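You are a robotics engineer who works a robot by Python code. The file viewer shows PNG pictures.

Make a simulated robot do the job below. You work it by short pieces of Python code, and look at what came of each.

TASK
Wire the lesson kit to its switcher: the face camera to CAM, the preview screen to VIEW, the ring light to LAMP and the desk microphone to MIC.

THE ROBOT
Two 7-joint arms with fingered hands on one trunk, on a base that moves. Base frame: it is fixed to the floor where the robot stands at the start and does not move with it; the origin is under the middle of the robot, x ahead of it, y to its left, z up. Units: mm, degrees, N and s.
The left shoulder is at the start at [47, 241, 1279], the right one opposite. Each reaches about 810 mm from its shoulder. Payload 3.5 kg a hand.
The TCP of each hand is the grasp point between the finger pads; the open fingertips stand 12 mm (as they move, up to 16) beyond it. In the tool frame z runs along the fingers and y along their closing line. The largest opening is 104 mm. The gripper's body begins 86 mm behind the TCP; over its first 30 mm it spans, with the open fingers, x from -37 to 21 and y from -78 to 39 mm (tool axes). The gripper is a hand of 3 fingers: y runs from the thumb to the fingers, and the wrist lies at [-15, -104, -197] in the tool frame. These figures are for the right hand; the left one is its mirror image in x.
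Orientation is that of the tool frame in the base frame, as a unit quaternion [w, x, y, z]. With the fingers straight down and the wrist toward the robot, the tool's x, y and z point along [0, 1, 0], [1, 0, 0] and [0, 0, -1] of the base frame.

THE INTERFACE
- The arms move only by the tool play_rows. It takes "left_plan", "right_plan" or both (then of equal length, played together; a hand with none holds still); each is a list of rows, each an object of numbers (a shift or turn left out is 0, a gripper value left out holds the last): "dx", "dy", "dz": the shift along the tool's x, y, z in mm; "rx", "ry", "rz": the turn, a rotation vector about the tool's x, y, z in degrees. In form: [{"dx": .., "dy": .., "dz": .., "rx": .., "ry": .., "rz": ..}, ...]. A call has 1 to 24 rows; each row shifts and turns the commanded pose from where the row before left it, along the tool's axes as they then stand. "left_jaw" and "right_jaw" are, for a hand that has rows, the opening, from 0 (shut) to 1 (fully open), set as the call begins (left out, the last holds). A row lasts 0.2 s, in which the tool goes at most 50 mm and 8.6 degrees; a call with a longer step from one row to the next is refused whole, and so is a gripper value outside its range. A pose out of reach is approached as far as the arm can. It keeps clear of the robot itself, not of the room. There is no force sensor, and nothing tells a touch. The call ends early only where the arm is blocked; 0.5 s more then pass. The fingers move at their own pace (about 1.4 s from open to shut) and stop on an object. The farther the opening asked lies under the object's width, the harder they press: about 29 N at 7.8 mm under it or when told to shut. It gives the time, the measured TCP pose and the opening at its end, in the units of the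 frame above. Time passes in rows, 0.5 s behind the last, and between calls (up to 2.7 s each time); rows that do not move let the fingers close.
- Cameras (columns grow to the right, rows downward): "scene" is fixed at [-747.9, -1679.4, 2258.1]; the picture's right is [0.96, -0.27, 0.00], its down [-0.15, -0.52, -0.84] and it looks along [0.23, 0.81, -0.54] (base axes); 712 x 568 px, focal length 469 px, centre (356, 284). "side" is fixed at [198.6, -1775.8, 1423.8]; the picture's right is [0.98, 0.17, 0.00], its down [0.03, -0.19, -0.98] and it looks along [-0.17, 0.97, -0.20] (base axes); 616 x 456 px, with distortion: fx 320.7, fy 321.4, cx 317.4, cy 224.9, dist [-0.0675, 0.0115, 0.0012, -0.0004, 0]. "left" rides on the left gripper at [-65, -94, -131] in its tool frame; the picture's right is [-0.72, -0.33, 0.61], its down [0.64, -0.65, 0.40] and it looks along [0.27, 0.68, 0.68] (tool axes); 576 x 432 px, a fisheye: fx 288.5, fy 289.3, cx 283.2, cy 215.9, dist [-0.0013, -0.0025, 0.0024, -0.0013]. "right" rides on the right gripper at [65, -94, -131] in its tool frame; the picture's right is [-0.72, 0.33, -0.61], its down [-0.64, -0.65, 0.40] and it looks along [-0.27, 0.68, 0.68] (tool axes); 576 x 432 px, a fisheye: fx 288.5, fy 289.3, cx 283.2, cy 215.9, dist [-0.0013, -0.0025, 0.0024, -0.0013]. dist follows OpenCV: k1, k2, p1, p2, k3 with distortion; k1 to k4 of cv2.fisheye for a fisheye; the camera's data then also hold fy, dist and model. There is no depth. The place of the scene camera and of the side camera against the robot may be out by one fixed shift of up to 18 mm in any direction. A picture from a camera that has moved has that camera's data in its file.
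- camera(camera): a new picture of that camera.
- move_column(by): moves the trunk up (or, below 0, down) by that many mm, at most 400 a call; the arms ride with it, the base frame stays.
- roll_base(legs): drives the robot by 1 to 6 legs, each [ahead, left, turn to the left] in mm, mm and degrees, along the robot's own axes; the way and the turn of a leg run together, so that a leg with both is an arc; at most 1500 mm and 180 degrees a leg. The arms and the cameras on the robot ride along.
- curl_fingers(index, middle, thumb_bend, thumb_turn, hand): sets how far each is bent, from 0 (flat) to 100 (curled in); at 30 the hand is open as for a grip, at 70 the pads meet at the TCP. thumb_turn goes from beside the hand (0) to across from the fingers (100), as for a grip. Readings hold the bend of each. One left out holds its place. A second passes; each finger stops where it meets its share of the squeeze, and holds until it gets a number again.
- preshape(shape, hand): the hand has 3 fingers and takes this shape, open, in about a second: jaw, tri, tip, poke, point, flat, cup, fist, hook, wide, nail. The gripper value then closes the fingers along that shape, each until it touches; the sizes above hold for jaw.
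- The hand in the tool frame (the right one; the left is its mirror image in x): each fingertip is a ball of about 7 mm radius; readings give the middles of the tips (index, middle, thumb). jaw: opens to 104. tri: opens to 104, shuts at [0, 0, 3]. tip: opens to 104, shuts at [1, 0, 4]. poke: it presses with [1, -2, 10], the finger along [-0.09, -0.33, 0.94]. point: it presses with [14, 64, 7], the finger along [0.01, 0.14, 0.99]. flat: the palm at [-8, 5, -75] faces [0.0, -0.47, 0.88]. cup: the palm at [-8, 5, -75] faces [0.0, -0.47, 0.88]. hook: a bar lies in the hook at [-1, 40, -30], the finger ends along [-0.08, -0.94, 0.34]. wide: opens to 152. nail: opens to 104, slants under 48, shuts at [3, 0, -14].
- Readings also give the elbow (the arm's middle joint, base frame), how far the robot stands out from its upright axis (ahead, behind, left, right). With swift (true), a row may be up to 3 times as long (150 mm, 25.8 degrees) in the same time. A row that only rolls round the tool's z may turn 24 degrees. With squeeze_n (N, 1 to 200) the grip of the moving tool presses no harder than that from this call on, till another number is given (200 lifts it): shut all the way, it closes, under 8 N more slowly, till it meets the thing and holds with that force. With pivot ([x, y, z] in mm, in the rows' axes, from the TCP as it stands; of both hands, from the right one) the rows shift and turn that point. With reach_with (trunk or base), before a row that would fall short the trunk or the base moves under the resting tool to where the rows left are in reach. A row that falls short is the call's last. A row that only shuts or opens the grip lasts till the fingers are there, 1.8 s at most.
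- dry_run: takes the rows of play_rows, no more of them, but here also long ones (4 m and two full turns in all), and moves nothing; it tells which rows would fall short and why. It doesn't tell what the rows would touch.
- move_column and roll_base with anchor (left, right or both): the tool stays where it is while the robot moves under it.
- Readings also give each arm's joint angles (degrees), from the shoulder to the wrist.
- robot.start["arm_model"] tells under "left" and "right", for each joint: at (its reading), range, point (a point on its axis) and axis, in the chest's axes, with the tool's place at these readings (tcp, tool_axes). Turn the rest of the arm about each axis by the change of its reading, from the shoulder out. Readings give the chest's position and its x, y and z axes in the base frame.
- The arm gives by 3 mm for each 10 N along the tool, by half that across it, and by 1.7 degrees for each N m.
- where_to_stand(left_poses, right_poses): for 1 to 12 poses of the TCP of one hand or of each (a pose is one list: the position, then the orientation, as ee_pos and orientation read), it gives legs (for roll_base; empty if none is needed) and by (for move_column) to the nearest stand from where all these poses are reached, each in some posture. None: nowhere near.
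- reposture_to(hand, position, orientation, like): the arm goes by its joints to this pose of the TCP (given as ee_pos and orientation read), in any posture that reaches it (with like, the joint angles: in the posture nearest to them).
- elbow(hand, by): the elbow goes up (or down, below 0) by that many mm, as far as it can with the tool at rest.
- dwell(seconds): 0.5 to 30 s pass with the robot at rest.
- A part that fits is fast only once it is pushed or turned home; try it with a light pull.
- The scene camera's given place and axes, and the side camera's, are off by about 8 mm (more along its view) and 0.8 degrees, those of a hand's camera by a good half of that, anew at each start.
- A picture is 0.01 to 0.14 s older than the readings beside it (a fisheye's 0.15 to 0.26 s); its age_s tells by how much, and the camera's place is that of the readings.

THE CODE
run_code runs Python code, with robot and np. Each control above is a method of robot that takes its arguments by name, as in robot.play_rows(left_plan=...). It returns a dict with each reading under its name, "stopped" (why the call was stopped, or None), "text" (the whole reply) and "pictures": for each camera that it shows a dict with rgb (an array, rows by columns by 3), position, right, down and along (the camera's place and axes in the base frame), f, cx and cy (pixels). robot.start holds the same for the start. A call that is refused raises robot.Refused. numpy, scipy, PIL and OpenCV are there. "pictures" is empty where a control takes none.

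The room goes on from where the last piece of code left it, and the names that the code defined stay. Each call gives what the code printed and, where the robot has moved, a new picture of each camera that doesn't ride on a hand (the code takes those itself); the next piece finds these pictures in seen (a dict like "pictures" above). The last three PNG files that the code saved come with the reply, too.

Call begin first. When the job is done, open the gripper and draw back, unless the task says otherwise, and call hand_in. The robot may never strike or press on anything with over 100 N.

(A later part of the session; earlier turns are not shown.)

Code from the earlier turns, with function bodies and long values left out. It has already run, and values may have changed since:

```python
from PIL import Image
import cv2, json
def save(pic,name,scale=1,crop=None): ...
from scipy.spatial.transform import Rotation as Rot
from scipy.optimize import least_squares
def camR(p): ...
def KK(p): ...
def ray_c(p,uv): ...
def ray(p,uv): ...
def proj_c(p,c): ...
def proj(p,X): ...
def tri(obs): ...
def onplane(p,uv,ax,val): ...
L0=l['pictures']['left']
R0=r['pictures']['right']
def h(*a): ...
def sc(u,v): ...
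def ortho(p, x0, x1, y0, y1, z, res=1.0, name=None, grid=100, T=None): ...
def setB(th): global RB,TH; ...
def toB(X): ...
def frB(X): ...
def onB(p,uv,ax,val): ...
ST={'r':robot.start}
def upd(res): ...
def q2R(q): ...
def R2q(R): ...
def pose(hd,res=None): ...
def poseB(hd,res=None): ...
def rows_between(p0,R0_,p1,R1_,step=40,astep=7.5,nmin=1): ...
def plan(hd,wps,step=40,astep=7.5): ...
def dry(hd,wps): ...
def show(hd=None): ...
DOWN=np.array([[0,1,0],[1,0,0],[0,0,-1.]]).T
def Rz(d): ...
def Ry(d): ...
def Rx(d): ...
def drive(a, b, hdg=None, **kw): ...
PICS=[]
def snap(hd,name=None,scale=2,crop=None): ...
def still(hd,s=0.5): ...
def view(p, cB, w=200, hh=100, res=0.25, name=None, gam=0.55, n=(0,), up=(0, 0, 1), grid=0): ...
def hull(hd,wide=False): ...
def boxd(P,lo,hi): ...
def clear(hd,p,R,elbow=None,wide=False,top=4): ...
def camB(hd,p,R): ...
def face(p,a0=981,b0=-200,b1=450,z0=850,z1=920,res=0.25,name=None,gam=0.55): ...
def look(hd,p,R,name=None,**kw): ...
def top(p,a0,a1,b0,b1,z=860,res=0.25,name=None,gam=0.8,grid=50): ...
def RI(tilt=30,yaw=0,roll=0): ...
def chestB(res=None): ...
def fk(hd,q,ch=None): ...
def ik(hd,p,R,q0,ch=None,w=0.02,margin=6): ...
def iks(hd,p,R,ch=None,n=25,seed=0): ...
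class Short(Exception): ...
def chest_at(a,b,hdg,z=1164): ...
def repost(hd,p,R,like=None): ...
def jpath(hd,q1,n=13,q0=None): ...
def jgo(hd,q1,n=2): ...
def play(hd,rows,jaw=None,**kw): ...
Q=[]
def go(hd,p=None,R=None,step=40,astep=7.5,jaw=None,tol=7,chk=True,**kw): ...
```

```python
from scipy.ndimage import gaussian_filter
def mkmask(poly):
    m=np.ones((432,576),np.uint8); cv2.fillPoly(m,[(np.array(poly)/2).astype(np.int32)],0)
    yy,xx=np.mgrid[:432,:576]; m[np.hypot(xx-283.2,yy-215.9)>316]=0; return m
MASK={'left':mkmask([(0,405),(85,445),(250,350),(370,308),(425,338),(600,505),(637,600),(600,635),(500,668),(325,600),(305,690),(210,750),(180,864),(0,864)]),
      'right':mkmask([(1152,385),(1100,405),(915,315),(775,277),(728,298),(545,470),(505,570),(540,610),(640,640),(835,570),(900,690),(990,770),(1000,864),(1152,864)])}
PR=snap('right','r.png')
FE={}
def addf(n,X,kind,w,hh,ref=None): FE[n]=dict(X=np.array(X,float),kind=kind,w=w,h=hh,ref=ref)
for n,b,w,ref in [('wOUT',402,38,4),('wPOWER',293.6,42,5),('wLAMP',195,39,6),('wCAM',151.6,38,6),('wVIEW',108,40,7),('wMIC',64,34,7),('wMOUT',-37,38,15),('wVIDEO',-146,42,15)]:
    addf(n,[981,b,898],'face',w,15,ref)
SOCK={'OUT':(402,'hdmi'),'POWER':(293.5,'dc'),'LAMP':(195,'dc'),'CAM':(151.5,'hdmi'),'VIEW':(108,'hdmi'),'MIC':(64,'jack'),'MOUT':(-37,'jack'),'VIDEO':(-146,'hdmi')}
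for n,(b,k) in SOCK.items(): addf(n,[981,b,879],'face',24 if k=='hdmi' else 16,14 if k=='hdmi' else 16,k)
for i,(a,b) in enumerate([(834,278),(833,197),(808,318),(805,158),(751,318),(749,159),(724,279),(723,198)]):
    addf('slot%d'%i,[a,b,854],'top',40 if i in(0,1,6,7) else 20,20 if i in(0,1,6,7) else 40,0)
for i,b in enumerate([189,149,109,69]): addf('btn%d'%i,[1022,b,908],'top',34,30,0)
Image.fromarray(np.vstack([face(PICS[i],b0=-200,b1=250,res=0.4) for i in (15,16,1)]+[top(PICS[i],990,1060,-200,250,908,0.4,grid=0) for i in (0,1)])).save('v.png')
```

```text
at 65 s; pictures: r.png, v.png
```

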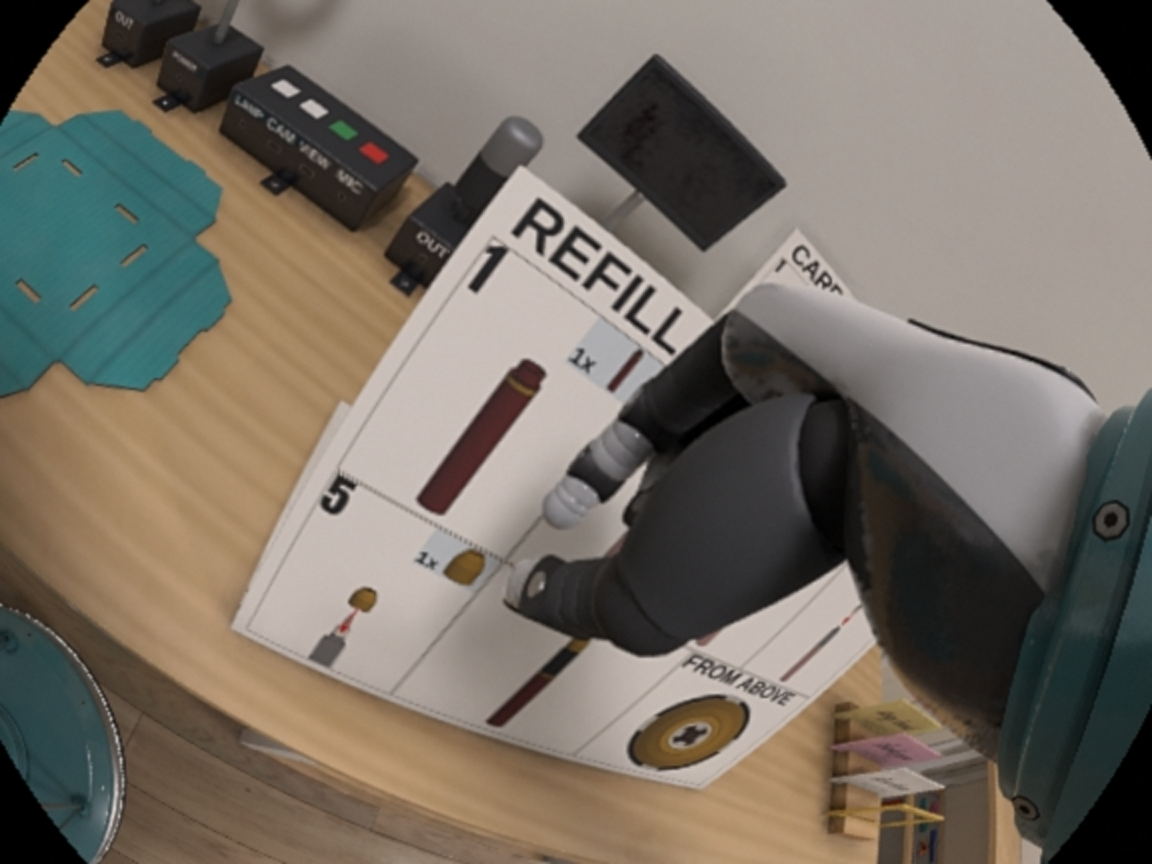

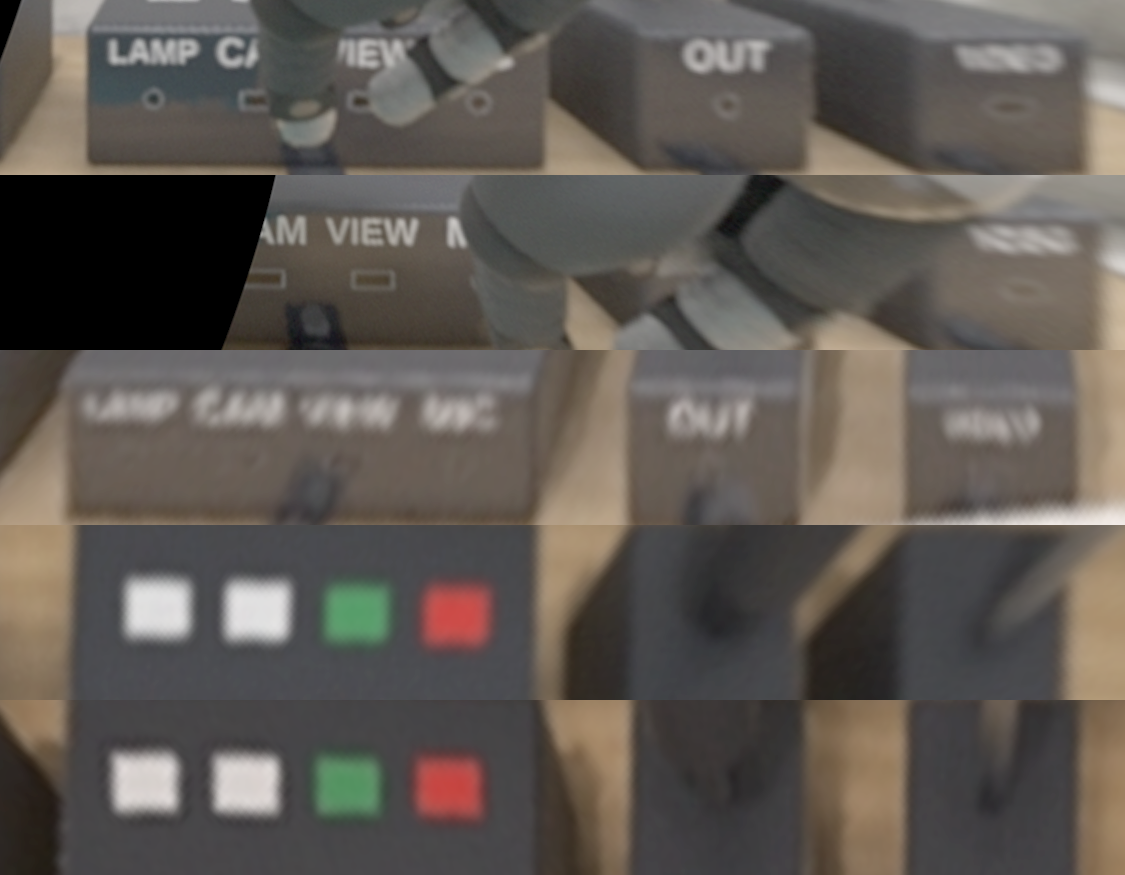

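```python
def spheres(hd,p,R,el=None,wide=False):
    S=[(np.array(p)+R@np.array(c,float),r_) for c,r_ in hull(hd,wide)]+[(np.array(p),12)]
    if el is not None:
        w=S[2][0]; S+=[(w+(np.array(el)-w)*t,52) for t in np.linspace(0.15,1,7)]
    return S
def other(hd): return 'left' if hd=='right' else 'right'
def armgap(S1,S2): return min(np.linalg.norm(c1-c2)-r1-r2 for c1,r1 in S1 for c2,r2 in S2)
def cur_spheres(hd):
    p,R=poseB(hd); return spheres(hd,p,R,toB(ST['r'][hd+'_elbow']))
def sim(hd,wps,q0=None,verbose=True):
    q=np.array(ST['r'][hd+'_joint angles'] if q0 is None else q0); p,R=poseB(hd) if q0 is None else fk(hd,q)[:2]; SO=cur_spheres(other(hd))
    for p1,R1 in wps:
        p1=p if p1 is None else np.array(p1,float); R1=R if R1 is None else R1
        rv=Rot.from_matrix(R.T@R1).as_rotvec(); n=max(2,int(np.linalg.norm(p1-p)/40),int(np.degrees(np.linalg.norm(rv))/8)); worst=None; g=1e9; emax=0
        for t in np.linspace(0,1,n+1)[1:]:
            pt=p+(p1-p)*t; Rt=R@Rot.from_rotvec(rv*t).as_matrix(); q,e=ik(hd,pt,Rt,q,margin=1); el=fk(hd,q)[2][3]; emax=max(emax,e)
            c=clear(hd,pt,Rt,el,top=2); g=min(g,armgap(spheres(hd,pt,Rt,el),SO))
            if worst is None or c[0][1][0]<worst[0][1][0]: worst=c
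        if verbose: print(p1,'err',round(emax,1),'q',np.round(q),'el',np.round(el),'worst',worst,'end',c,'armgap',round(g))
        p,R=p1,R1
    return q
def RO(yaw,pitch,roll=0): return Rz(yaw)@Ry(-pitch)@Rot.from_rotvec(np.radians(roll)*np.array([0,0,-1.])).as_matrix()@DOWN
W=[([700,-60,1130],RO(10,5)),([780,120,1090],RO(25,20)),([880,180,960],RO(25,35)),([920,200,915],RO(25,40)),([920,80,915],RO(10,35))]
sim('right',W); print(dry('right',W))
```

```text
[ 700.  -60. 1130.] err 0.0 q [  91.   40.  -42.  132.   76. -105.   54.] el [ 530. -312. 1148.] worst [('board14_', (23, 10)), ('board13_', (77, 11))] end [('board14_', (23, 10)), ('board13_', (77, 11))] armgap 518
[ 780.  120. 1090.] err 0.0 q [ 87.  16. -61. 124.  44. -87.  54.] el [ 609. -209. 1108.] worst [('board14_', (32, 10)), ('board13_', (67, 11))] end [('board13_', (50, 'fore')), ('board12_', (63, 'fore'))] armgap 323
[880. 180. 960.] err 0.0 q [ 68.  10. -75. 103.   5. -55.  57.] el [ 588. -165. 1008.] worst [('board12_', (-13, 'fore')), ('board13_', (3, 'fore'))] end [('board12_', (-13, 'fore')), ('board13_', (3, 'fore'))] armgap 258
[920. 200. 915.] err 0.0 q [ 62.   4. -75.  87.  -8. -40.  61.] el [ 580. -131.  980.] worst [('board12_', (-23, 'fore')), ('board11_', (-6, 'fore'))] end [('board11_', (-23, 'fore')), ('board12_', (-21, 'fore'))] armgap 250
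[920.  80. 915.] err 0.0 q [ 61.  16. -70.  98.  -5. -55.  62.] el [ 558. -190.  981.] worst [('board12_', (-36, 'fore')), ('board11_', (-21, 'fore'))] end [('board12_', (-35, 'fore')), ('board13_', (-21, 'fore'))] armgap 274
every row is in reach
right fingertips at the last pose, as now bent (base frame): [[897.0, -272.0, 921.0], [853.0, -272.0, 953.0], [872.0, -267.0, 905.0]]
at 65 s; pictures: scene, side
```

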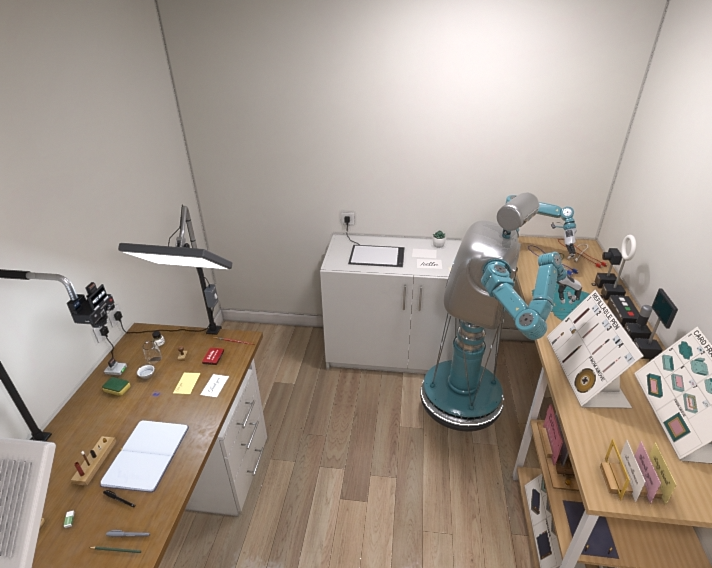

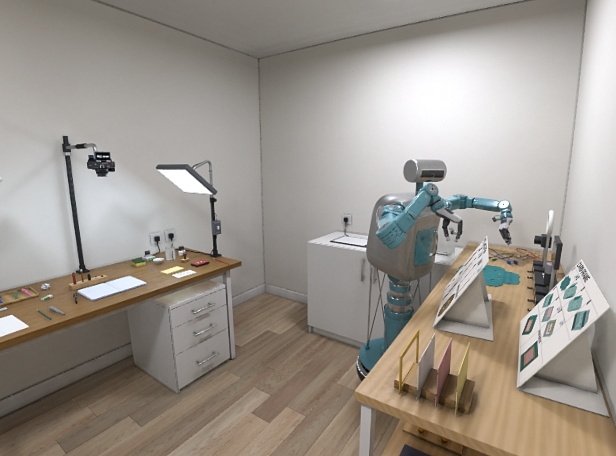

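```python
for P,hd in((L0,'left'),(R0,'right')):
    P=dict(P); P['hand']=hd; P['tp'],P['tR']=pose(hd,robot.start); P['id']=len(PICS); P['base']=robot.start['robot x, y, heading']; PICS.append(P)
for P in PICS:
    if 'raw' not in P: P['raw']=(np.array(P['position'],float),camR(P).copy())
def setcam(P,pos,R):
    P['position']=np.array(pos); P['right'],P['down'],P['along']=R[:,0].copy(),R[:,1].copy(),R[:,2].copy()
def lum(P,kind):
    im=np.asarray(P['rgb']).astype(np.float32)
    if kind=='slot': return im[...,0]
    if kind=='btn': return im.max(2)
    return im[...,1]*0.6+im[...,2]*0.4
TR=0.15
def basis(f): return (np.array([0,-1.,0]),np.array([0,0,-1.])) if f['kind']=='face' else (np.array([0,-1.,0]),np.array([-1.,0,0]))
def fkind(n): return 'slot' if n.startswith('slot') else 'btn' if n.startswith('btn') else 'face'
def mktemplate(n):
    f=FE[n]; e1,e2=basis(f); m=6
    U,V=np.meshgrid(np.arange(-f['w']/2-m,f['w']/2+m+1e-6,TR),np.arange(-f['h']/2-m,f['h']/2+m+1e-6,TR)); f['o']=(U[0,0],V[0,0])
    if f['ref']=='hdmi': T=((abs(U)<8.45)&(abs(V)<3.7))*1.-1.25*((abs(U)<7.25)&(abs(V)<2.5))
    elif f['ref'] in('dc','jack'):
        r0=3.55 if f['ref']=='dc' else 4.1; rr=np.hypot(U,V); T=(rr<r0+.6)*1.-1.25*(rr<r0-.6)
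    elif n.startswith('btn'): T=((abs(U)<13.3)&(abs(V)<11.3))*1.
    else:
        P=PICS[f['ref']]; X=f['X']+U[...,None]*e1+V[...,None]*e2; uv=proj(P,frB(X.reshape(-1,3))).astype(np.float32)
        T=cv2.remap(lum(P,fkind(n)),uv[:,0].reshape(U.shape),uv[:,1].reshape(U.shape),cv2.INTER_CUBIC)
    f['T']=T.astype(np.float32)
def track(P,n,search=5,S=3):
    f=FE[n]; e1,e2=basis(f); X=f['X']; nrm=np.cross(e1,e2); o=toB(P['position'])
    d=X-o; cs=abs(d@nrm)/np.linalg.norm(d)
    if cs<0.25 or (f['kind']=='face' and d[0]<0): return None
    cor=np.array([X+sx*e1*f['w']/2+sy*e2*f['h']/2 for sx,sy in((-1,-1),(1,-1),(1,1),(-1,1))]); cu=proj(P,frB(cor)); c0=proj(P,frB(X))
    x0,y0=np.floor(cu.min(0)).astype(int)-1; x1,y1=np.ceil(cu.max(0)).astype(int)+1
    if x0<0 or y0<0 or x1>=576 or y1>=432: return None
    if (f['ref'] in('hdmi','dc','jack')) and np.linalg.norm(d)/288/cs>1.9: return None
    mk=np.zeros((432,576),np.uint8); cv2.fillPoly(mk,[np.round(cu).astype(np.int32)],1)
    if (mk*(1-MASK[P['hand']])).sum()>0: return None
    pad=search+5
    gx=np.arange((x0-pad)*S,(x1+pad)*S+1)/S; gy=np.arange((y0-pad)*S,(y1+pad)*S+1)/S; GX,GY=np.meshgrid(gx,gy)
    I=cv2.remap(lum(P,fkind(n)),GX.astype(np.float32),GY.astype(np.float32),cv2.INTER_CUBIC,borderMode=cv2.BORDER_REPLICATE)
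    rd=toB(ray(P,np.c_[GX.ravel(),GY.ravel()])); t=(d@nrm)/(rd@nrm); Q_=o+rd*t[:,None]-X
    U=(Q_@e1).reshape(GX.shape); V=(Q_@e2).reshape(GX.shape)
    Tm=cv2.remap(f['T'],((U-f['o'][0])/TR).astype(np.float32),((V-f['o'][1])/TR).astype(np.float32),cv2.INTER_LINEAR,borderMode=cv2.BORDER_REPLICATE)
    Tm=cv2.GaussianBlur(Tm,(0,0),(0.9 if isinstance(f['ref'],str) or n.startswith('btn') else 0.5)*S)
    hp=lambda A: A-cv2.GaussianBlur(A,(0,0),3.0*S)
    I=hp(I); Tm=hp(Tm); M=((abs(U)<f['w']/2)&(abs(V)<f['h']/2)).astype(np.float32)
    k=pad*S; k2=(pad-search)*S
    Tm=Tm[k:-k,k:-k]; M=M[k:-k,k:-k]; I=I[k2:-k2,k2:-k2]
    Tm=(Tm-(Tm*M).sum()/M.sum())*M; N=M.sum()
    num=cv2.matchTemplate(I,Tm,cv2.TM_CCORR); s1=cv2.matchTemplate(I,M,cv2.TM_CCORR); s2=cv2.matchTemplate(I*I,M,cv2.TM_CCORR)
    C=num/np.sqrt(np.maximum(s2-s1*s1/N,1e-6)*(Tm**2).sum())
    j,i=np.unravel_index(np.argmax(C),C.shape)
    if i in(0,C.shape[1]-1) or j in(0,C.shape[0]-1): return None
    g=np.array([(C[j,i+1]-C[j,i-1])/2,(C[j+1,i]-C[j-1,i])/2]); hxy=(C[j+1,i+1]+C[j-1,i-1]-C[j+1,i-1]-C[j-1,i+1])/4
    H=np.array([[C[j,i+1]+C[j,i-1]-2*C[j,i],hxy],[hxy,C[j+1,i]+C[j-1,i]-2*C[j,i]]])
    try: dd=np.clip(-np.linalg.solve(H,g),-1,1)
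    except: return None
    sh=(np.array([i,j])+dd)/S-search
    return c0+sh,float(C[j,i]),sh
FE['wMOUT']['X'][1]=-40; FE['wVIDEO']['X'][1]=-152
for n in FE: mktemplate(n)
def trackall(P,search=7,thr=0.75,names=None):
    ob={}
    for n in (names or FE):
        r_=track(P,n,search)
        if r_ and r_[1]>thr: ob[n]=r_
    P['obs']=ob; return ob
for P in PICS:
    ob=trackall(P,9); print(P['id'],P['hand'],{n:(np.round(v[2],1).tolist(),round(v[1],2)) for n,v in ob.items()})
```

```text
0 left {'wPOWER': ([-0.6, -1.4], 0.91), 'wLAMP': ([0.6, -0.4], 0.87), 'wCAM': ([0.7, -0.1], 0.79), 'wVIEW': ([0.9, 0.1], 0.84), 'wMIC': ([1.1, 0.3], 0.81), 'wMOUT': ([0.2, 3.0], 0.84), 'wVIDEO': ([0.5, 3.7], 0.88), 'slot0': ([-0.0, -0.0], 1.0), 'slot1': ([-0.0, -0.0], 1.0), 'slot2': ([-0.0, -0.0], 1.0), 'slot3': ([-0.0, -0.0], 1.0), 'slot4': ([-0.0, -0.0], 1.0), 'slot5': ([-0.0, -0.0], 1.0), 'slot6': ([-0.0, -0.0], 1.0), 'slot7': ([-0.0, -0.0], 1.0), 'btn0': ([-0.6, -2.1], 0.97), 'btn1': ([-0.5, -1.7], 0.96), 'btn2': ([-0.3, -1.2], 0.93), 'btn3': ([-0.1, -0.9], 0.94)}
1 right {'wOUT': ([-0.3, -0.9], 0.88), 'wPOWER': ([-0.5, -1.6], 0.96), 'wLAMP': ([-0.8, -0.5], 0.93), 'wCAM': ([-0.9, -0.3], 0.89), 'wVIEW': ([-1.0, -0.2], 0.88), 'wMIC': ([-1.0, -0.0], 0.88), 'wMOUT': ([-3.0, -0.6], 0.9), 'wVIDEO': ([-3.7, -0.7], 0.91), 'slot0': ([-1.9, 0.8], 0.96), 'slot1': ([-1.2, 1.4], 0.97), 'slot2': ([-2.2, 1.1], 0.9), 'slot3': ([-1.2, 1.7], 0.95), 'slot5': ([-1.5, 2.2], 0.95), 'slot7': ([-1.8, 2.3], 0.97), 'btn0': ([0.7, -1.6], 0.99), 'btn1': ([0.6, -1.4], 0.98), 'btn2': ([0.5, -1.2], 0.97), 'btn3': ([0.4, -1.1], 0.97)}
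2 left {'wOUT': ([1.1, -2.9], 0.91), 'wPOWER': ([-0.9, -3.3], 0.93), 'wLAMP': ([-0.6, -1.4], 0.93), 'wCAM': ([-0.3, -1.6], 0.94), 'wVIEW': ([-0.4, -1.3], 0.92), 'wMIC': ([-0.3, -1.4], 0.9), 'wMOUT': ([-1.1, 1.8], 0.94), 'POWER': ([-0.1, -2.5], 0.85), 'LAMP': ([-0.2, -1.2], 0.83), 'CAM': ([-0.1, -1.1], 0.89), 'VIEW': ([0.3, -0.9], 0.88), 'slot0': ([0.1, -1.0], 0.83), 'slot1': ([-0.7, -0.6], 0.83), 'btn0': ([-1.3, -3.3], 0.95), 'btn1': ([-1.5, -2.7], 0.95), 'btn2': ([-1.6, -2.3], 0.93), 'btn3': ([-1.5, -1.9], 0.94)}
3 left {'wPOWER': ([0.3, -4.0], 0.96), 'wLAMP': ([-0.2, -1.3], 0.95), 'wCAM': ([-0.2, -1.5], 0.96), 'wVIEW': ([-0.6, -1.4], 0.95), 'wMIC': ([-0.6, -1.6], 0.93), 'POWER': ([1.1, -3.4], 0.94), 'LAMP': ([-0.0, -1.6], 0.96), 'CAM': ([0.1, -1.2], 0.94), 'VIEW': ([0.3, -1.0], 0.97), 'MIC': ([0.5, -0.6], 0.95)}
4 left {'wOUT': ([0.0, -0.0], 1.0), 'OUT': ([-2.1, -2.5], 0.95)}
5 left {'wPOWER': ([0.0, -0.0], 1.0), 'OUT': ([2.9, -1.7], 0.96), 'POWER': ([1.0, 1.1], 0.97)}
6 left {'wLAMP': ([-0.0, -0.0], 1.0), 'wCAM': ([-0.0, -0.0], 1.0), 'wVIEW': ([-0.6, 0.1], 0.98), 'POWER': ([1.7, -2.4], 0.96), 'LAMP': ([0.0, -0.1], 0.98), 'CAM': ([0.2, 0.8], 0.97), 'VIEW': ([0.9, 1.4], 0.97)}
7 left {'wLAMP': ([1.1, -0.6], 0.98), 'wCAM': ([0.9, -0.5], 0.99), 'wVIEW': ([0.0, 0.0], 1.0), 'wMIC': ([0.0, 0.0], 1.0), 'LAMP': ([1.1, -0.5], 0.94), 'CAM': ([1.0, 0.3], 0.97), 'VIEW': ([1.4, 1.2], 0.97), 'MIC': ([1.6, 2.1], 0.97)}
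8 left {'wOUT': ([-4.2, 3.1], 0.89), 'wPOWER': ([-3.4, 0.8], 0.91), 'OUT': ([-4.6, 1.3], 0.86)}
9 left {}
code28:48: RuntimeWarning: invalid value encountered in scalar divide
  Tm=(Tm-(Tm*M).sum()/M.sum())*M; N=M.sum()
code28:50: RuntimeWarning: invalid value encountered in divide
  C=num/np.sqrt(np.maximum(s2-s1*s1/N,1e-6)*(Tm**2).sum())
10 left {}
11 left {}
12 left {'wMIC': ([-1.4, -1.0], 0.82), 'wVIDEO': ([-0.3, 0.4], 0.9), 'OUT': ([-5.2, -1.1], 0.93), 'slot0': ([-1.1, 4.9], 0.85), 'slot1': ([-0.9, 4.0], 0.92), 'slot6': ([-2.1, 6.7], 0.8), 'slot7': ([-1.6, 5.3], 0.88)}
13 left {'wVIEW': ([-1.2, -1.2], 0.84), 'wMIC': ([-1.3, -1.6], 0.88), 'wMOUT': ([-0.1, -0.6], 0.81), 'wVIDEO': ([-0.1, -0.6], 0.95), 'OUT': ([-5.9, -3.9], 0.93), 'slot1': ([0.1, 4.9], 0.82)}
14 left {'wVIDEO': ([1.2, -0.9], 0.9), 'POWER': ([-5.0, -6.1], 0.94)}
15 left {'wLAMP': ([-2.9, -6.4], 0.96), 'wMOUT': ([-0.0, 0.0], 1.0), 'wVIDEO': ([-0.0, 0.0], 1.0), 'LAMP': ([-3.2, -6.2], 0.95), 'MOUT': ([0.2, -2.5], 0.88), 'btn0': ([-4.9, -6.3], 0.87)}
16 left {'wVIEW': ([-3.2, -8.4], 0.97), 'VIEW': ([-2.3, -8.7], 0.95), 'btn3': ([-3.8, -5.8], 0.79)}
17 right {'wOUT': ([0.8, -1.6], 0.93), 'wPOWER': ([1.0, -2.6], 0.95), 'wLAMP': ([0.5, -1.5], 0.94), 'wCAM': ([0.6, -1.2], 0.92), 'wVIEW': ([0.6, -1.1], 0.86), 'wMIC': ([0.7, -0.9], 0.86), 'wMOUT': ([-1.7, -1.4], 0.86), 'slot0': ([-1.1, 0.3], 0.88), 'slot1': ([-0.2, 0.9], 0.88), 'slot2': ([-1.9, 0.7], 0.78), 'slot3': ([-0.3, 1.3], 0.9), 'slot5': ([-0.7, 2.0], 0.89), 'slot7': ([-1.1, 2.1], 0.9), 'btn0': ([2.3, -2.4], 0.99), 'btn1': ([2.2, -2.2], 0.97), 'btn2': ([2.1, -2.0], 0.97), 'btn3': ([2.0, -1.7], 0.97)}
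18 left {'wOUT': ([-0.5, -0.4], 0.85), 'wPOWER': ([-0.9, -0.9], 0.93), 'wLAMP': ([-0.4, 0.0], 0.88), 'wCAM': ([-0.2, -0.0], 0.83), 'wVIEW': ([-0.0, 0.1], 0.89), 'wMIC': ([0.0, 0.2], 0.85), 'wMOUT': ([-1.2, 1.6], 0.86), 'wVIDEO': ([-1.3, 2.0], 0.9), 'slot0': ([-0.5, 1.1], 0.98), 'slot1': ([-0.2, 1.0], 0.97), 'slot2': ([-0.4, 1.2], 0.98), 'slot3': ([-0.0, 1.0], 0.99), 'slot4': ([-0.4, 1.4], 0.98), 'slot5': ([0.1, 1.3], 0.98), 'slot6': ([-0.3, 1.5], 0.99), 'slot7': ([0.1, 1.4], 0.99), 'btn0': ([-0.8, -1.3], 0.98), 'btn1': ([-0.8, -1.2], 0.98), 'btn2': ([-0.7, -0.9], 0.97), 'btn3': ([-0.6, -0.8], 0.97)}
19 right {'wOUT': ([-0.6, -0.5], 0.9), 'wPOWER': ([-0.3, -1.3], 0.96), 'wLAMP': ([-0.7, -0.8], 0.89), 'wCAM': ([-0.5, -0.6], 0.85), 'wVIEW': ([-0.5, -0.7], 0.85), 'wMIC': ([-0.3, -0.5], 0.89), 'slot0': ([-2.3, -0.0], 0.96), 'slot1': ([-1.6, 1.0], 0.95), 'slot2': ([-2.5, 0.0], 0.93), 'slot3': ([-1.3, 0.9], 0.95), 'slot4': ([-2.7, 0.4], 0.91), 'slot5': ([-2.0, 1.2], 0.96), 'slot6': ([-2.7, 0.5], 0.97), 'slot7': ([-2.2, 1.1], 0.97), 'btn0': ([0.6, -0.9], 0.97), 'btn1': ([0.6, -0.8], 0.98), 'btn2': ([0.5, -0.7], 0.97), 'btn3': ([0.3, -0.7], 0.98)}
at 65 s; pictures: none, as the robot has not moved
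```

```python
MOUNT={}
for hd,s in(('left',-1),('right',1)):
    Ps=[P for P in PICS if P['hand']==hd]
    MOUNT[hd]=(np.array([65.*s,-94,-131]),Rot.from_matrix([P['tR'].T@P['raw'][1] for P in Ps]).mean().as_matrix())
    print(hd,np.mean([P['tR'].T@(P['raw'][0]-P['tp']) for P in Ps],0),np.std([P['tR'].T@(P['raw'][0]-P['tp']) for P in Ps],0).round(2).tolist(),np.std([np.degrees(Rot.from_matrix(MOUNT[hd][1].T@P['tR'].T@P['raw'][1]).as_rotvec()) for P in Ps],0).round(3).tolist())
def rod(v): return cv2.Rodrigues(np.radians(np.asarray(v,float)))[0]
def basepose(P,src):
    if src=='cam': return P['raw']
    m=MOUNT[P['hand']]; e=(P['tp']+P['tR']@m[0],P['tR']@m[1])
    if src=='ee': return e
    return (e[0]+P['raw'][0])/2, Rot.from_matrix([e[1],P['raw'][1]]).mean().as_matrix()
EXT={'left':np.zeros(6),'right':np.zeros(6)}
def campose(P,ext,d,src='cam'):
    pos,R=basepose(P,src); pos=pos+R@ext[:3]; R=R@rod(ext[3:])
    return pos+d[:3],rod(d[3:])@R
from scipy.sparse import lil_matrix
def BA(src='cam',sp=0.5,sr=0.1,apply=False,pics=None):
    pics=[P for P in (pics or PICS) if len(P.get('obs',{}))]; names=[n for n in FE]; ni={n:i for i,n in enumerate(names)}
    X0=np.array([FE[n]['X'] for n in names]); fi=[i for i,n in enumerate(names) if FE[n]['kind']=='face']; si=[i for i,n in enumerate(names) if n in SOCK]; sl=[i for i,n in enumerate(names) if n.startswith('slot')]; bi=[i for i,n in enumerate(names) if n.startswith('btn')]
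    nF=len(names); nP=len(pics)
    def un(x): return {'left':x[:6],'right':x[6:12]},x[12:12+3*nF].reshape(-1,3),x[12+3*nF:12+3*nF+6*nP].reshape(-1,6),x[-5:]
    def sig(n): return 0.6 if n.startswith('slot') else 0.25 if n.startswith('btn') else 0.15
    def f(x,detail=False):
        ex,X,D,pl=un(x); r_=[]; det={}
        for P,d in zip(pics,D):
            pos,R=campose(P,ex[P['hand']],d,src); ns=list(P['obs'])
            e=proj_c(P,(frB(X[[ni[n] for n in ns]])-pos)@R)-np.array([P['obs'][n][0] for n in ns]); det[P['id']]=dict(zip(ns,e))
            r_.append((e/np.array([sig(n) for n in ns])[:,None]).ravel())
        if detail: return det
        r_+=[(D[:,:3]/sp).ravel(),(D[:,3:]/sr).ravel(),x[:12]/np.tile([5,5,5,.7,.7,.7],2),((X-X0)/30).ravel(),(X[fi,0]-pl[0]-pl[1]*(X[fi,1]-150))/0.1,(X[si,2]-pl[2])/0.1,(X[sl,2]-pl[3])/0.1,(X[bi,2]-pl[4])/0.1]
        return np.concatenate(r_)
    x0=np.r_[EXT['left'],EXT['right'],X0.ravel(),np.zeros(6*nP),981,0,879,854,908]
    s=least_squares(f,x0,loss='soft_l1',f_scale=2,max_nfev=25,x_scale='jac')
    ex,X,D,pl=un(s.x); det=f(s.x,True); allr=np.array([e for d in det.values() for e in d.values()])
    print(src,sp,sr,'cost',round(s.cost,1),'n',len(allr),'med px',np.median(np.linalg.norm(allr,axis=1)).round(3),'pose dev',D.std(0).round(3).tolist())
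    print(' ext',{k:v.round(2).tolist() for k,v in ex.items()},'plane',pl.round(4).tolist())
    if apply:
        for k in EXT: EXT[k]=ex[k].copy()
        for n,Xn in zip(names,X): FE[n]['X']=Xn.copy()
        dd={P['id']:d for P,d in zip(pics,D)}
        for P in PICS:
            P['d']=dd.get(P['id'],np.zeros(6)); setcam(P,*campose(P,EXT[P['hand']],P['d'],src))
    return det,pl
for src in('cam','ee','avg'): BA(src)
det,pl=BA('cam',apply=True)
```

```text
left [ -64.7  -93.9 -131.3] [1.01, 0.75, 0.56] [0.073, 0.085, 0.062]
right [  65.4  -94.1 -131.6] [0.24, 0.17, 0.67] [0.009, 0.024, 0.101]
cam 0.5 0.1 cost 55.3 n 166 med px 0.086 pose dev [0.241, 0.413, 0.356, 0.047, 0.054, 0.067]
 ext {'left': [0.65, -2.19, -5.5, -0.05, 0.1, -0.04], 'right': [-0.96, 3.0, 4.7, -0.03, 0.24, 0.14]} plane [980.1423, 0.0205, 878.8508, 849.2015, 909.9413]
ee 0.5 0.1 cost 231.1 n 166 med px 0.143 pose dev [0.769, 1.449, 0.488, 0.114, 0.12, 0.15]
 ext {'left': [-0.23, -0.12, -2.01, -0.13, -0.01, -0.31], 'right': [-0.04, -2.38, 3.45, -0.06, 0.06, -0.19]} plane [981.2452, 0.0075, 878.778, 852.968, 908.9774]
avg 0.5 0.1 cost 47.5 n 166 med px 0.087 pose dev [0.173, 0.295, 0.24, 0.05, 0.034, 0.062]
 ext {'left': [0.75, -1.94, -5.12, -0.03, 0.07, -0.06], 'right': [-0.16, 2.0, 4.39, -0.09, 0.2, 0.1]} plane [980.5642, 0.0202, 878.6621, 848.978, 909.7211]
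cam 0.5 0.1 cost 55.3 n 166 med px 0.086 pose dev [0.241, 0.413, 0.356, 0.047, 0.054, 0.067]
 ext {'left': [0.65, -2.19, -5.5, -0.05, 0.1, -0.04], 'right': [-0.96, 3.0, 4.7, -0.03, 0.24, 0.14]} plane [980.1423, 0.0205, 878.8508, 849.2015, 909.9413]
at 65 s; pictures: none, as the robot has not moved
```

```python
import warnings; warnings.filterwarnings('ignore')
print(np.degrees(np.arctan(pl[1])))
old={n:frB(FE[n]['X']) for n in FE}
setB(np.radians(-22-1.16))
for n in FE: FE[n]['X']=toB(old[n])
for it in range(2):
    for n in FE: mktemplate(n)
    for P in PICS: trackall(P,4 if it else 6,0.8)
    det,pl=BA('avg',0.35,0.05,apply=True)
for n in FE: print(n,FE[n]['X'].round(2).tolist(),sum(n in P['obs'] for P in PICS))
for P in PICS: print(P['id'],len(P['obs']),P['d'].round(2).tolist(),{n:e.round(1).tolist() for n,e in det.get(P['id'],{}).items() if np.linalg.norm(e)>0.45})
```

```text
1.1715523522785984
avg 0.35 0.05 cost 60.2 n 167 med px 0.086 pose dev [0.19, 0.244, 0.232, 0.031, 0.023, 0.038]
 ext {'left': [0.18, -2.82, -5.54, -0.07, 0.1, 0.0], 'right': [-0.42, 2.4, 3.7, -0.08, 0.24, 0.15]} plane [976.9043, 0.0008, 879.3006, 849.7376, 910.3657]
avg 0.35 0.05 cost 60.4 n 166 med px 0.089 pose dev [0.194, 0.246, 0.234, 0.031, 0.023, 0.038]
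 ext {'left': [0.19, -2.82, -5.55, -0.07, 0.1, 0.0], 'right': [-0.34, 2.44, 3.69, -0.08, 0.24, 0.15]} plane [976.9102, 0.0007, 879.3001, 849.695, 910.361]
wOUT [977.15, 418.47, 896.45] 8
wPOWER [977.08, 309.05, 899.96] 10
wLAMP [977.0, 209.89, 898.58] 10
wCAM [976.96, 165.76, 899.1] 8
wVIEW [976.9, 122.29, 899.52] 11
wMIC [976.81, 78.04, 900.05] 10
wMOUT [976.77, -20.54, 899.09] 7
wVIDEO [976.81, -129.25, 899.62] 7
OUT [977.07, 418.52, 879.32] 5
POWER [977.0, 308.69, 879.33] 5
LAMP [976.92, 209.78, 879.31] 5
CAM [976.88, 165.76, 879.31] 4
VIEW [976.83, 121.73, 879.28] 5
MIC [976.84, 77.69, 879.3] 2
MOUT [976.76, -21.23, 879.24] 1
VIDEO [976.71, -126.11, 879.3] 0
slot0 [829.3, 292.26, 849.69] 7
slot1 [829.99, 208.69, 849.7] 8
slot2 [800.63, 331.47, 849.7] 4
slot3 [801.65, 168.94, 849.7] 5
slot4 [743.74, 330.31, 849.69] 3
slot5 [744.31, 168.79, 849.7] 5
slot6 [718.59, 290.6, 849.69] 4
slot7 [718.17, 206.8, 849.7] 6
btn0 [1021.8, 203.73, 910.35] 7
btn1 [1021.76, 163.76, 910.36] 6
btn2 [1021.78, 123.7, 910.37] 7
btn3 [1021.63, 83.78, 910.36] 6
0 18 [0.32, -0.04, 0.04, -0.03, -0.04, 0.04] {}
1 18 [0.1, -0.11, 0.05, -0.02, -0.02, 0.0] {}
2 17 [0.16, 0.04, -0.28, -0.0, 0.02, 0.04] {}
3 10 [-0.19, 0.39, -0.06, 0.03, 0.0, 0.02] {}
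4 2 [-0.07, 0.27, -0.23, 0.01, 0.02, 0.02] {}
5 3 [0.14, -0.31, 0.7, -0.04, -0.02, -0.01] {}
6 7 [0.2, 0.29, -0.16, -0.03, 0.02, 0.03] {}
7 8 [-0.13, -0.39, -0.0, -0.05, 0.02, -0.01] {}
8 3 [-0.48, -0.21, -0.11, 0.01, 0.03, -0.06] {}
9 1 [0.14, -0.04, 0.25, -0.03, -0.02, 0.01] {}
10 0 [0.0, 0.0, 0.0, 0.0, 0.0, 0.0] {}
11 0 [0.0, 0.0, 0.0, 0.0, 0.0, 0.0] {}
12 7 [-0.11, 0.56, 0.11, -0.0, 0.01, -0.07] {'wVIDEO': [0.1, -0.8]}
13 6 [0.12, 0.06, -0.14, 0.07, -0.02, -0.07] {'wVIDEO': [-0.0, -0.5]}
14 3 [-0.12, -0.07, 0.27, -0.04, 0.0, -0.03] {}
15 6 [0.25, -0.22, 0.25, -0.03, -0.02, 0.03] {}
16 3 [-0.21, -0.17, -0.21, 0.0, 0.02, -0.02] {}
17 16 [0.06, 0.23, -0.0, 0.02, 0.0, 0.05] {}
18 20 [-0.14, 0.02, -0.23, 0.04, 0.05, -0.02] {}
19 18 [-0.08, -0.17, -0.06, -0.01, 0.02, -0.06] {}
at 65 s; pictures: none, as the robot has not moved
```

```python
FE['VIDEO']['X'][1]=-131.2
ZT=849.3; AF=976.9; ZS=879.3
def T_(*obs):
    X,e=tri([(PICS[i],h(u,v)) for i,u,v in obs]); return toB(X).round(1),e
print('board TL',T_((19,688,285),(1,327,336),(17,521,166)))
print('board BL',T_((19,412,488),(1,161,628),(17,234,627)))
print('board BR',T_((19,666,793),(1,548,825),(17,705,788)))
print('base back L',T_((18,1064,195),(0,1094,337),(12,511,112),(17,341,403)))
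print('board2 front L',T_((0,1110,148),(12,439,160)),'top',onB(PICS[17],h(798,229),1,-255))
print('screen',T_((1,481,240),(17,578,136),(0,907,55)),T_((1,547,168),(17,657,55)),T_((1,667,289),(17,787,184)))
print('mic top',T_((0,892,108),(1,436,234),(17,520,135)))
print('ring',T_((18,615,22),(19,620,32),(0,510,258),(3,395,164)))
print('lens',T_((18,597,163),(19,503,38)))
print('corner',T_((0,345,632),(11,596,438)),'edge',onB(PICS[18],h(1150,410),2,ZT),onB(PICS[18],h(560,600),2,ZT))
print('cab',T_((18,694,600),(19,150,130)))
print('leg',onB(PICS[19],h(290,678),2,0))
top(PICS[8],660,1130,440,940,856,0.5,'v.png'); show()
```

```text
board TL (array([ 772.3,  -47.8, 1115.4]), [0.3, 0.4, 0.7])
board BL (array([623.9, -62.7, 856. ]), [0.7, 0.5, 0.4])
board BR (array([ 662.3, -475.4,  862.6]), [0.4, 0.6, 0.8])
base back L (array([812.4, -43.5, 851.3]), [0.1, 0.4, 0.3, 0.1])
board2 front L (array([ 932.3, -267.8,  852.9]), [0.3, 0.2]) top [1045.2 -255.  1122.9]
screen (array([1019.8,  -58.6, 1051. ]), [0.7, 0.2, 0.8]) (array([1026.3,  -59.3, 1146.7]), [0.2, 0.3]) (array([1021.2, -205.7, 1147.7]), [1.1, 1.1])
mic top (array([1020.1,  -20.7, 1017.8]), [0.1, 0.2, 0.2])
ring (array([1030.7,  309.3, 1139.9]), [0.4, 0.6, 0.4, 1.1])
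lens (array([ 983.7,  419.9, 1023.9]), [0.8, 0.7])
corner (array([1126.9,  940.1,  855.5]), [0.3, 0.5]) edge [568.8   4.3 849.3] [571.3 618.7 849.3]
cab (array([548.6, 474. , 816.8]), [0.4, 0.3])
leg [ 602.8 -211.2    0. ]
left B [850.3 502.  980.4] x [0.879, -0.217, 0.425] y [-0.239, -0.971, -0.002] z [0.413, -0.099, -0.905] w 14.9 J [71.0, 95.5, -62.9, 102.1, -49.8, 64.1, 79.2] elbow [ 535.4  692.7 1172. ]
right B [ 643.1 -123.1 1097.1] x [0.084, 0.996, 0.021] y [0.996, -0.085, 0.036] z [0.037, 0.017, -0.999] w 14.1 J [83.1, 59.1, -33.5, 143.9, 81.5, -106.8, 63.8] elbow [ 446.8 -351.2 1135.3]
t 64.6 baseB [326.  185.9] hdg -13.7 chest [ 382.9  170.8 1163.6] tilt 9.5 [-258.0, 496.0]
at 65 s; pictures: v.png
```

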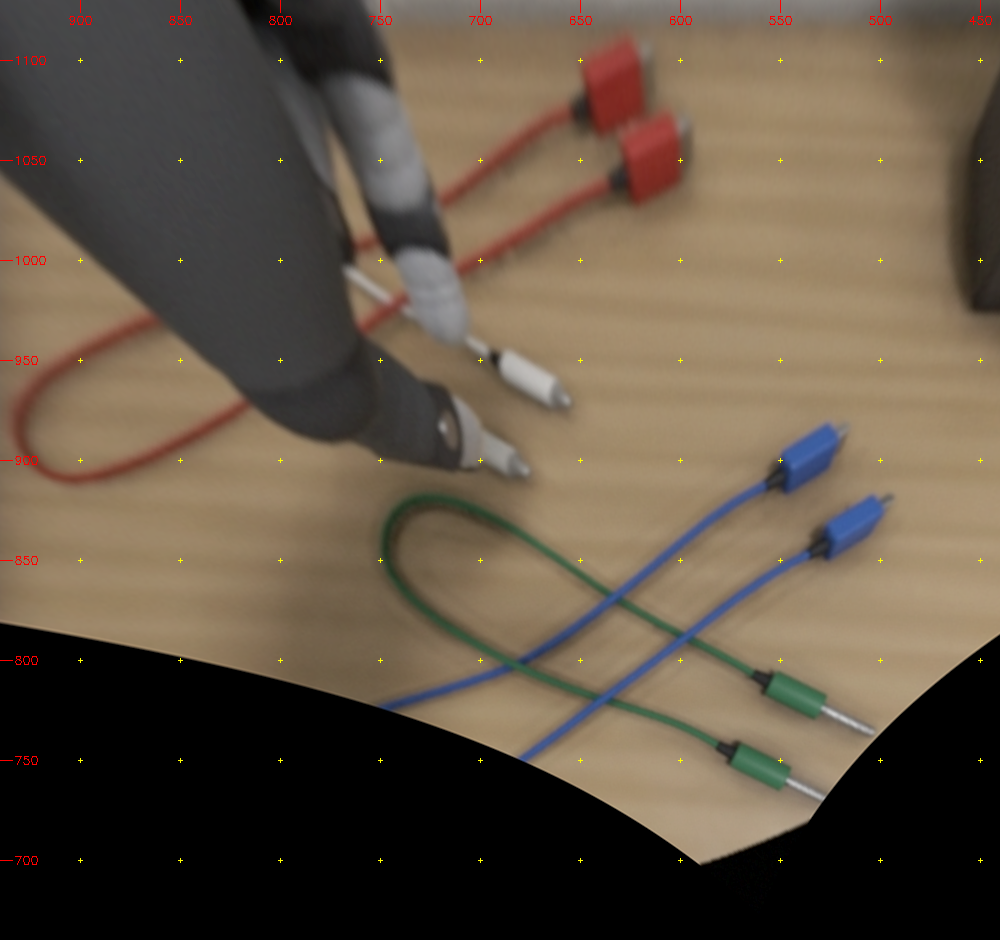

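```python
OBS={'table':([568,-1200,780],[1135,940,851]),'wall':([1122,-2000,0],[1300,2000,2500]),'lwall':([-1000,932,0],[1300,1100,2500]),
'cambox':([976.9,384,849],[1068,453,910]),'lampbox':([976.9,274,849],[1068,343,910]),'sw':([976.9,50,849],[1068,238,910]),'micbox':([976.9,-56,849],[1068,13,910]),'scrbox':([976.9,-166,849],[1068,-97,910]),
'ring':([1012,245,1075],[1045,373,1205]),'rstalk':([1018,301,900],[1038,317,1090]),'camhead':([975,380,995],[1055,458,1058]),'cstalk':([1018,410,900],[1036,427,1010]),
'mic':([998,-43,900],[1044,1,1037]),'screen':([1012,-208,1047],[1042,-55,1152]),'sstalk':([1018,-140,900],[1038,-122,1050]),
'board2':([928,-700,849],[1126,-260,960]),'board2b':([970,-700,849],[1126,-252,1130]),'cab':([-450,470,0],[552,932,820]),'plant':([150,650,820],[480,932,960])}
for i,z1 in enumerate(np.arange(880,1125,30)):
    z0=z1-30; a0=620+(z0-856)*148/259.; OBS['board1_%d'%i]=([a0,-480,z0],[max(815-(z0-850)*0.16,775),(-43 if i==0 else -62+(z1-856)*15/259.),min(z1,1118)])
def fib(n):
    i=np.arange(n)+.5; ph=np.arccos(1-2*i/n); t=np.pi*(1+5**.5)*i; return np.c_[np.cos(t)*np.sin(ph),np.sin(t)*np.sin(ph),np.cos(ph)]
FIB=fib(400)
def rbox(x0,x1,w,t,r):
    c=np.array([(x0+x1)/2,0,0]); hf=np.array([(x1-x0)/2-r,w/2-r,t/2-r]); S=np.sign(FIB)
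    return c+S*hf+r*FIB
def rcyl(x0,x1,d,r):
    out=[]
    for a in np.linspace(0,2*np.pi,48,endpoint=False):
        for e in np.linspace(0,np.pi/2,4):
            rr=d/2-r+r*np.cos(e)
            out+=[[x1-r+r*np.sin(e),rr*np.cos(a),rr*np.sin(a)],[x0+r-r*np.sin(e),rr*np.cos(a),rr*np.sin(a)]]
    return np.array(out)
# plug frame: origin at the middle of the body, x to the tip, y across the wide way
DIM={'hdmi':dict(L=29.,W=20.,T=11.,PL=10.,PW=14.,PT=4.5),'dc':dict(L=26.,W=11.,PL=10.,PW=5.5),'jack':dict(L=30.,W=14.,PL=30.,PW=6.35)}
def parts(kind,d=None):
    d=d or DIM[kind]; L=d['L']
    if kind=='hdmi': return [rbox(-L/2,L/2,d['W'],d['T'],1.8),rbox(L/2-2,L/2+d['PL'],d['PW'],d['PT'],1.2),rcyl(-L/2-10,-L/2+1,6,0.5)]
    return [rcyl(-L/2,L/2,d['W'],1.0),rcyl(L/2-2,L/2+d['PL'],d['PW'],0.8),rcyl(-L/2-9,-L/2+1,6,0.5)]
def hull2(P,X):
    uv=proj(P,frB(X)); idx=cv2.convexHull(uv.astype(np.float32),returnPoints=False).ravel(); return idx,uv
def contour(P,pts,c,R,ds=1.2):
    idx,uv=hull2(P,c+pts@R.T); out=[]; cen=uv[idx].mean(0); carry=0
    for i,j in zip(idx,np.roll(idx,-1)):
        e=uv[j]-uv[i]; L=np.linalg.norm(e)
        if L<1e-6: continue
        n=np.array([e[1],-e[0]])/L
        if n@(uv[i]-cen)<0: n=-n
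        s=carry
        while s<L: out.append((i,j,s/L,n)); s+=ds
        carry=s-L
    return out,uv[idx]
def samp(P,uv):
    if 'f32' not in P: P['f32']=np.asarray(P['rgb']).astype(np.float32)
    return cv2.remap(P['f32'],uv[...,0].astype(np.float32),uv[...,1].astype(np.float32),cv2.INTER_CUBIC)
def iscol(c,col):
    r,g,b=c[...,0],c[...,1],c[...,2]
    if col=='blue': return (b>1.45*r+6)&(b>1.25*g)
    if col=='red': return (r>1.8*g+5)&(r>1.8*b+5)
    if col=='green': return (g>1.3*r+4)&(g>1.15*b)
    if col=='white': return (c.min(-1)>120)&(r<1.16*b)
def edges(P,kind,col,c,R,rng=3.,use=(0,),d=None,excl=None):
    ps=parts(kind,d); hs=[contour(P,p_,c,R) for p_ in ps]; out=[]; ts=np.arange(-rng-2,rng+2.01,0.25)
    for k in use:
        for i,j,t,n in hs[k][0]:
            Xl=ps[k][i]*(1-t)+ps[k][j]*t; u=proj(P,frB(c+R@Xl))
            if not(3<u[0]<572 and 3<u[1]<428): continue
            if any(cv2.pointPolygonTest(hs[m][1].astype(np.float32),(float(u[0]),float(u[1])),True)>-1.0 for m in range(3) if m!=k): continue
            if excl is not None and excl(P,u,c+R@Xl): continue
            tg=np.array([-n[1],n[0]]); pr=samp(P,u+ts[None,:,None]*n+np.array([-.6,0,.6])[:,None,None]*tg).mean(0)
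            if k==0 and col!='white':
                ch={'blue':pr[:,2]-pr[:,0],'red':pr[:,0]-1.3*pr[:,1],'green':pr[:,1]-0.6*pr[:,0]-0.4*pr[:,2]}[col]
            elif k==0: ch=pr[:,2]
            else: ch=pr[:,2]
            g=-(ch[4:]-ch[:-4]); tt=ts[2:-2]; ok=abs(tt)<=rng; m=np.argmax(np.where(ok,g,-1e9))
            if g[m]<5 or abs(tt[m])>=rng-0.01: continue
            if k==0 and (not iscol(pr[max(m+2-7,0)],col) or iscol(pr[min(m+2+7,len(pr)-1)],col)): continue
            den=g[m-1]+g[m+1]-2*g[m]; s=tt[m]+(0.25*(g[m-1]-g[m+1])/(2*den) if den<0 else 0)
            out.append((k,i,j,t,n,u+s*n))
    return out
def fitplug(Ps,kind,col,c,R,free=(),use=(0,),rngs=(5,3,2,1.5,1.5),prior=(20,20,20,30,30,30),verbose=True,excl=None,frames=None):
    c=np.array(c,float); R=R.copy(); d=dict(DIM[kind]); c0,R0_=c.copy(),R.copy(); frames=frames or [(np.zeros(3),np.eye(3))]*len(Ps)
    pri=np.array(prior,float).copy()
    if kind!='hdmi': pri[3]=0.01
    for rng in rngs:
        E=[edges(P,kind,col,fp+fR@c,fR@R,rng,use,d,excl) for P,(fp,fR) in zip(Ps,frames)]
        def f(x):
            dd=dict(d); 
            for k,v in zip(free,x[6:]): dd[k]=d[k]+v
            ps=parts(kind,dd) if free else PS; cc=c+x[:3]; RR=R@rod(x[3:6]); r_=[]
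            for P,e,(fp,fR) in zip(Ps,E,frames):
                if not e: continue
                X=np.array([ps[k][i]*(1-t)+ps[k][j]*t for k,i,j,t,n,u in e]); uv=proj(P,frB(fp+(cc+X@RR.T)@fR.T))
                r_.append(((uv-np.array([q[5] for q in e]))*np.array([q[4] for q in e])).sum(1)/0.3)
            r_.append((cc-c0)/pri[:3]); r_.append(np.degrees(cv2.Rodrigues(R0_.T@RR)[0].ravel())/pri[3:]); r_.append(x[6:]/3)
            return np.concatenate(r_)
        PS=parts(kind,d)
        s=least_squares(f,np.zeros(6+len(free)),loss='soft_l1' if rng>2 else 'cauchy',f_scale=1.5,max_nfev=15,diff_step=None)
        c=c+s.x[:3]; R=R@rod(s.x[3:6])
        for k,v in zip(free,s.x[6:]): d[k]+=v
    if verbose:
        try: sd=np.sqrt(np.diag(np.linalg.inv(s.jac.T@s.jac)))[:6]
        except: sd=np.zeros(6)
        print(kind,col,'c',c.round(2).tolist(),'ypr',ypr(R),'n',[len(e) for e in E],'rms px',round(float(np.median(abs(s.fun[:-6-len(free)]))*0.3),2),'sd',sd.round(2).tolist(),{k:round(d[k],2) for k in free})
    return c,R,d
def ypr(R):
    y,p,r_=Rot.from_matrix(R).as_euler('ZYX',degrees=True); return [round(y,1),round(-p,1),round(r_,1)]   # yaw, pitch up, roll
def Rp(yaw,pitch=0,roll=0): return Rot.from_euler('ZYX',[yaw,-pitch,roll],degrees=True).as_matrix()
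def overlay(P,plugs,cen=None,half=45,S=5,pts=(),gam=0.75):
    cen=proj(P,frB(plugs[0][1] if cen is None else cen)); x0,y0=cen-half
    g=np.arange(2*half*S)/S; GX,GY=np.meshgrid(g+x0,g+y0)
    im=cv2.remap(np.asarray(P['rgb']),GX.astype(np.float32),GY.astype(np.float32),cv2.INTER_CUBIC); im=(255*(im/255.)**gam).astype(np.uint8)
    for kind,c,R in plugs:
        for p_ in parts(kind)[:2]:
            idx,uv=hull2(P,c+p_@R.T); cv2.polylines(im,[np.round((uv[idx]-[x0,y0])*S*16).astype(np.int32)],True,(255,255,0),1,cv2.LINE_AA,4)
    for X in pts:
        u=(proj(P,frB(X))-[x0,y0])*S; cv2.drawMarker(im,(int(round(u[0])),int(round(u[1]))),(255,0,255),0,9,1)
    return im
def sheet(ims,name='v.png',cols=3):
    H=max(i.shape[0] for i in ims); W=max(i.shape[1] for i in ims); rows=(len(ims)+cols-1)//cols; S=np.zeros((rows*H,min(cols,len(ims))*W,3),np.uint8)
    for k,i in enumerate(ims): S[k//cols*H:k//cols*H+i.shape[0],k%cols*W:k%cols*W+i.shape[1]]=i
    Image.fromarray(S).save(name)
PL={}
Ps=[PICS[i] for i in(8,9,10,11)]
c,R,d=fitplug(Ps,'hdmi','blue',[897,536,859.5],Rp(-52,0,90),free=('L','W','T')); PL['B1']=('hdmi',c,R); dh=d
c,R,d=fitplug([PICS[i] for i in(8,10,11,12)],'hdmi','blue',[864,516,859.5],Rp(-52,0,90),free=('L','W','T')); PL['B2']=('hdmi',c,R)
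c,R,d=fitplug([PICS[i] for i in(8,9,11)],'dc','white',[940,677,855],Rp(-125),free=('L','W')); PL['W1']=('dc',c,R)
c,R,d=fitplug([PICS[i] for i in(8,0,12)],'jack','green',[783,543,856.3],Rp(-117),free=('L','W'),prior=(20,20,0.3,30,1,30)); PL['G1']=('jack',c,R)
sheet([overlay(PICS[i],[PL[k]],half=40) for i,k in((8,'B1'),(10,'B1'),(11,'B1'),(8,'W1'),(9,'W1'),(8,'G1'))])
```

```text
hdmi blue c [897.58, 537.83, 858.98] ypr [np.float64(-58.0), np.float64(0.2), np.float64(93.6)] n [56, 54, 123, 64] rms px 0.25 sd [0.08, 0.04, 0.12, 1.92, 0.27, 0.36] {'L': np.float64(27.31), 'W': np.float64(19.58), 'T': np.float64(11.41)}
hdmi blue c [862.95, 516.83, 860.72] ypr [np.float64(-56.2), np.float64(-4.6), np.float64(81.4)] n [57, 73, 60, 79] rms px 0.24 sd [0.06, 0.04, 0.12, 2.01, 0.32, 0.53] {'L': np.float64(27.87), 'W': np.float64(18.14), 'T': np.float64(9.66)}
dc white c [939.86, 675.28, 857.06] ypr [np.float64(-120.3), np.float64(-0.5), np.float64(0.0)] n [36, 45, 22] rms px 0.27 sd [0.17, 0.19, 0.13, 0.04, 1.0, 0.87] {'L': np.float64(24.93), 'W': np.float64(10.96)}
jack green c [783.23, 541.98, 853.89] ypr [np.float64(-116.2), np.float64(-0.2), np.float64(0.0)] n [70, 17, 41] rms px 0.18 sd [0.08, 0.11, 0.31, 0.01, 0.92, 0.27] {'L': np.float64(28.4), 'W': np.float64(12.9)}
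at 65 s; pictures: v.png
```

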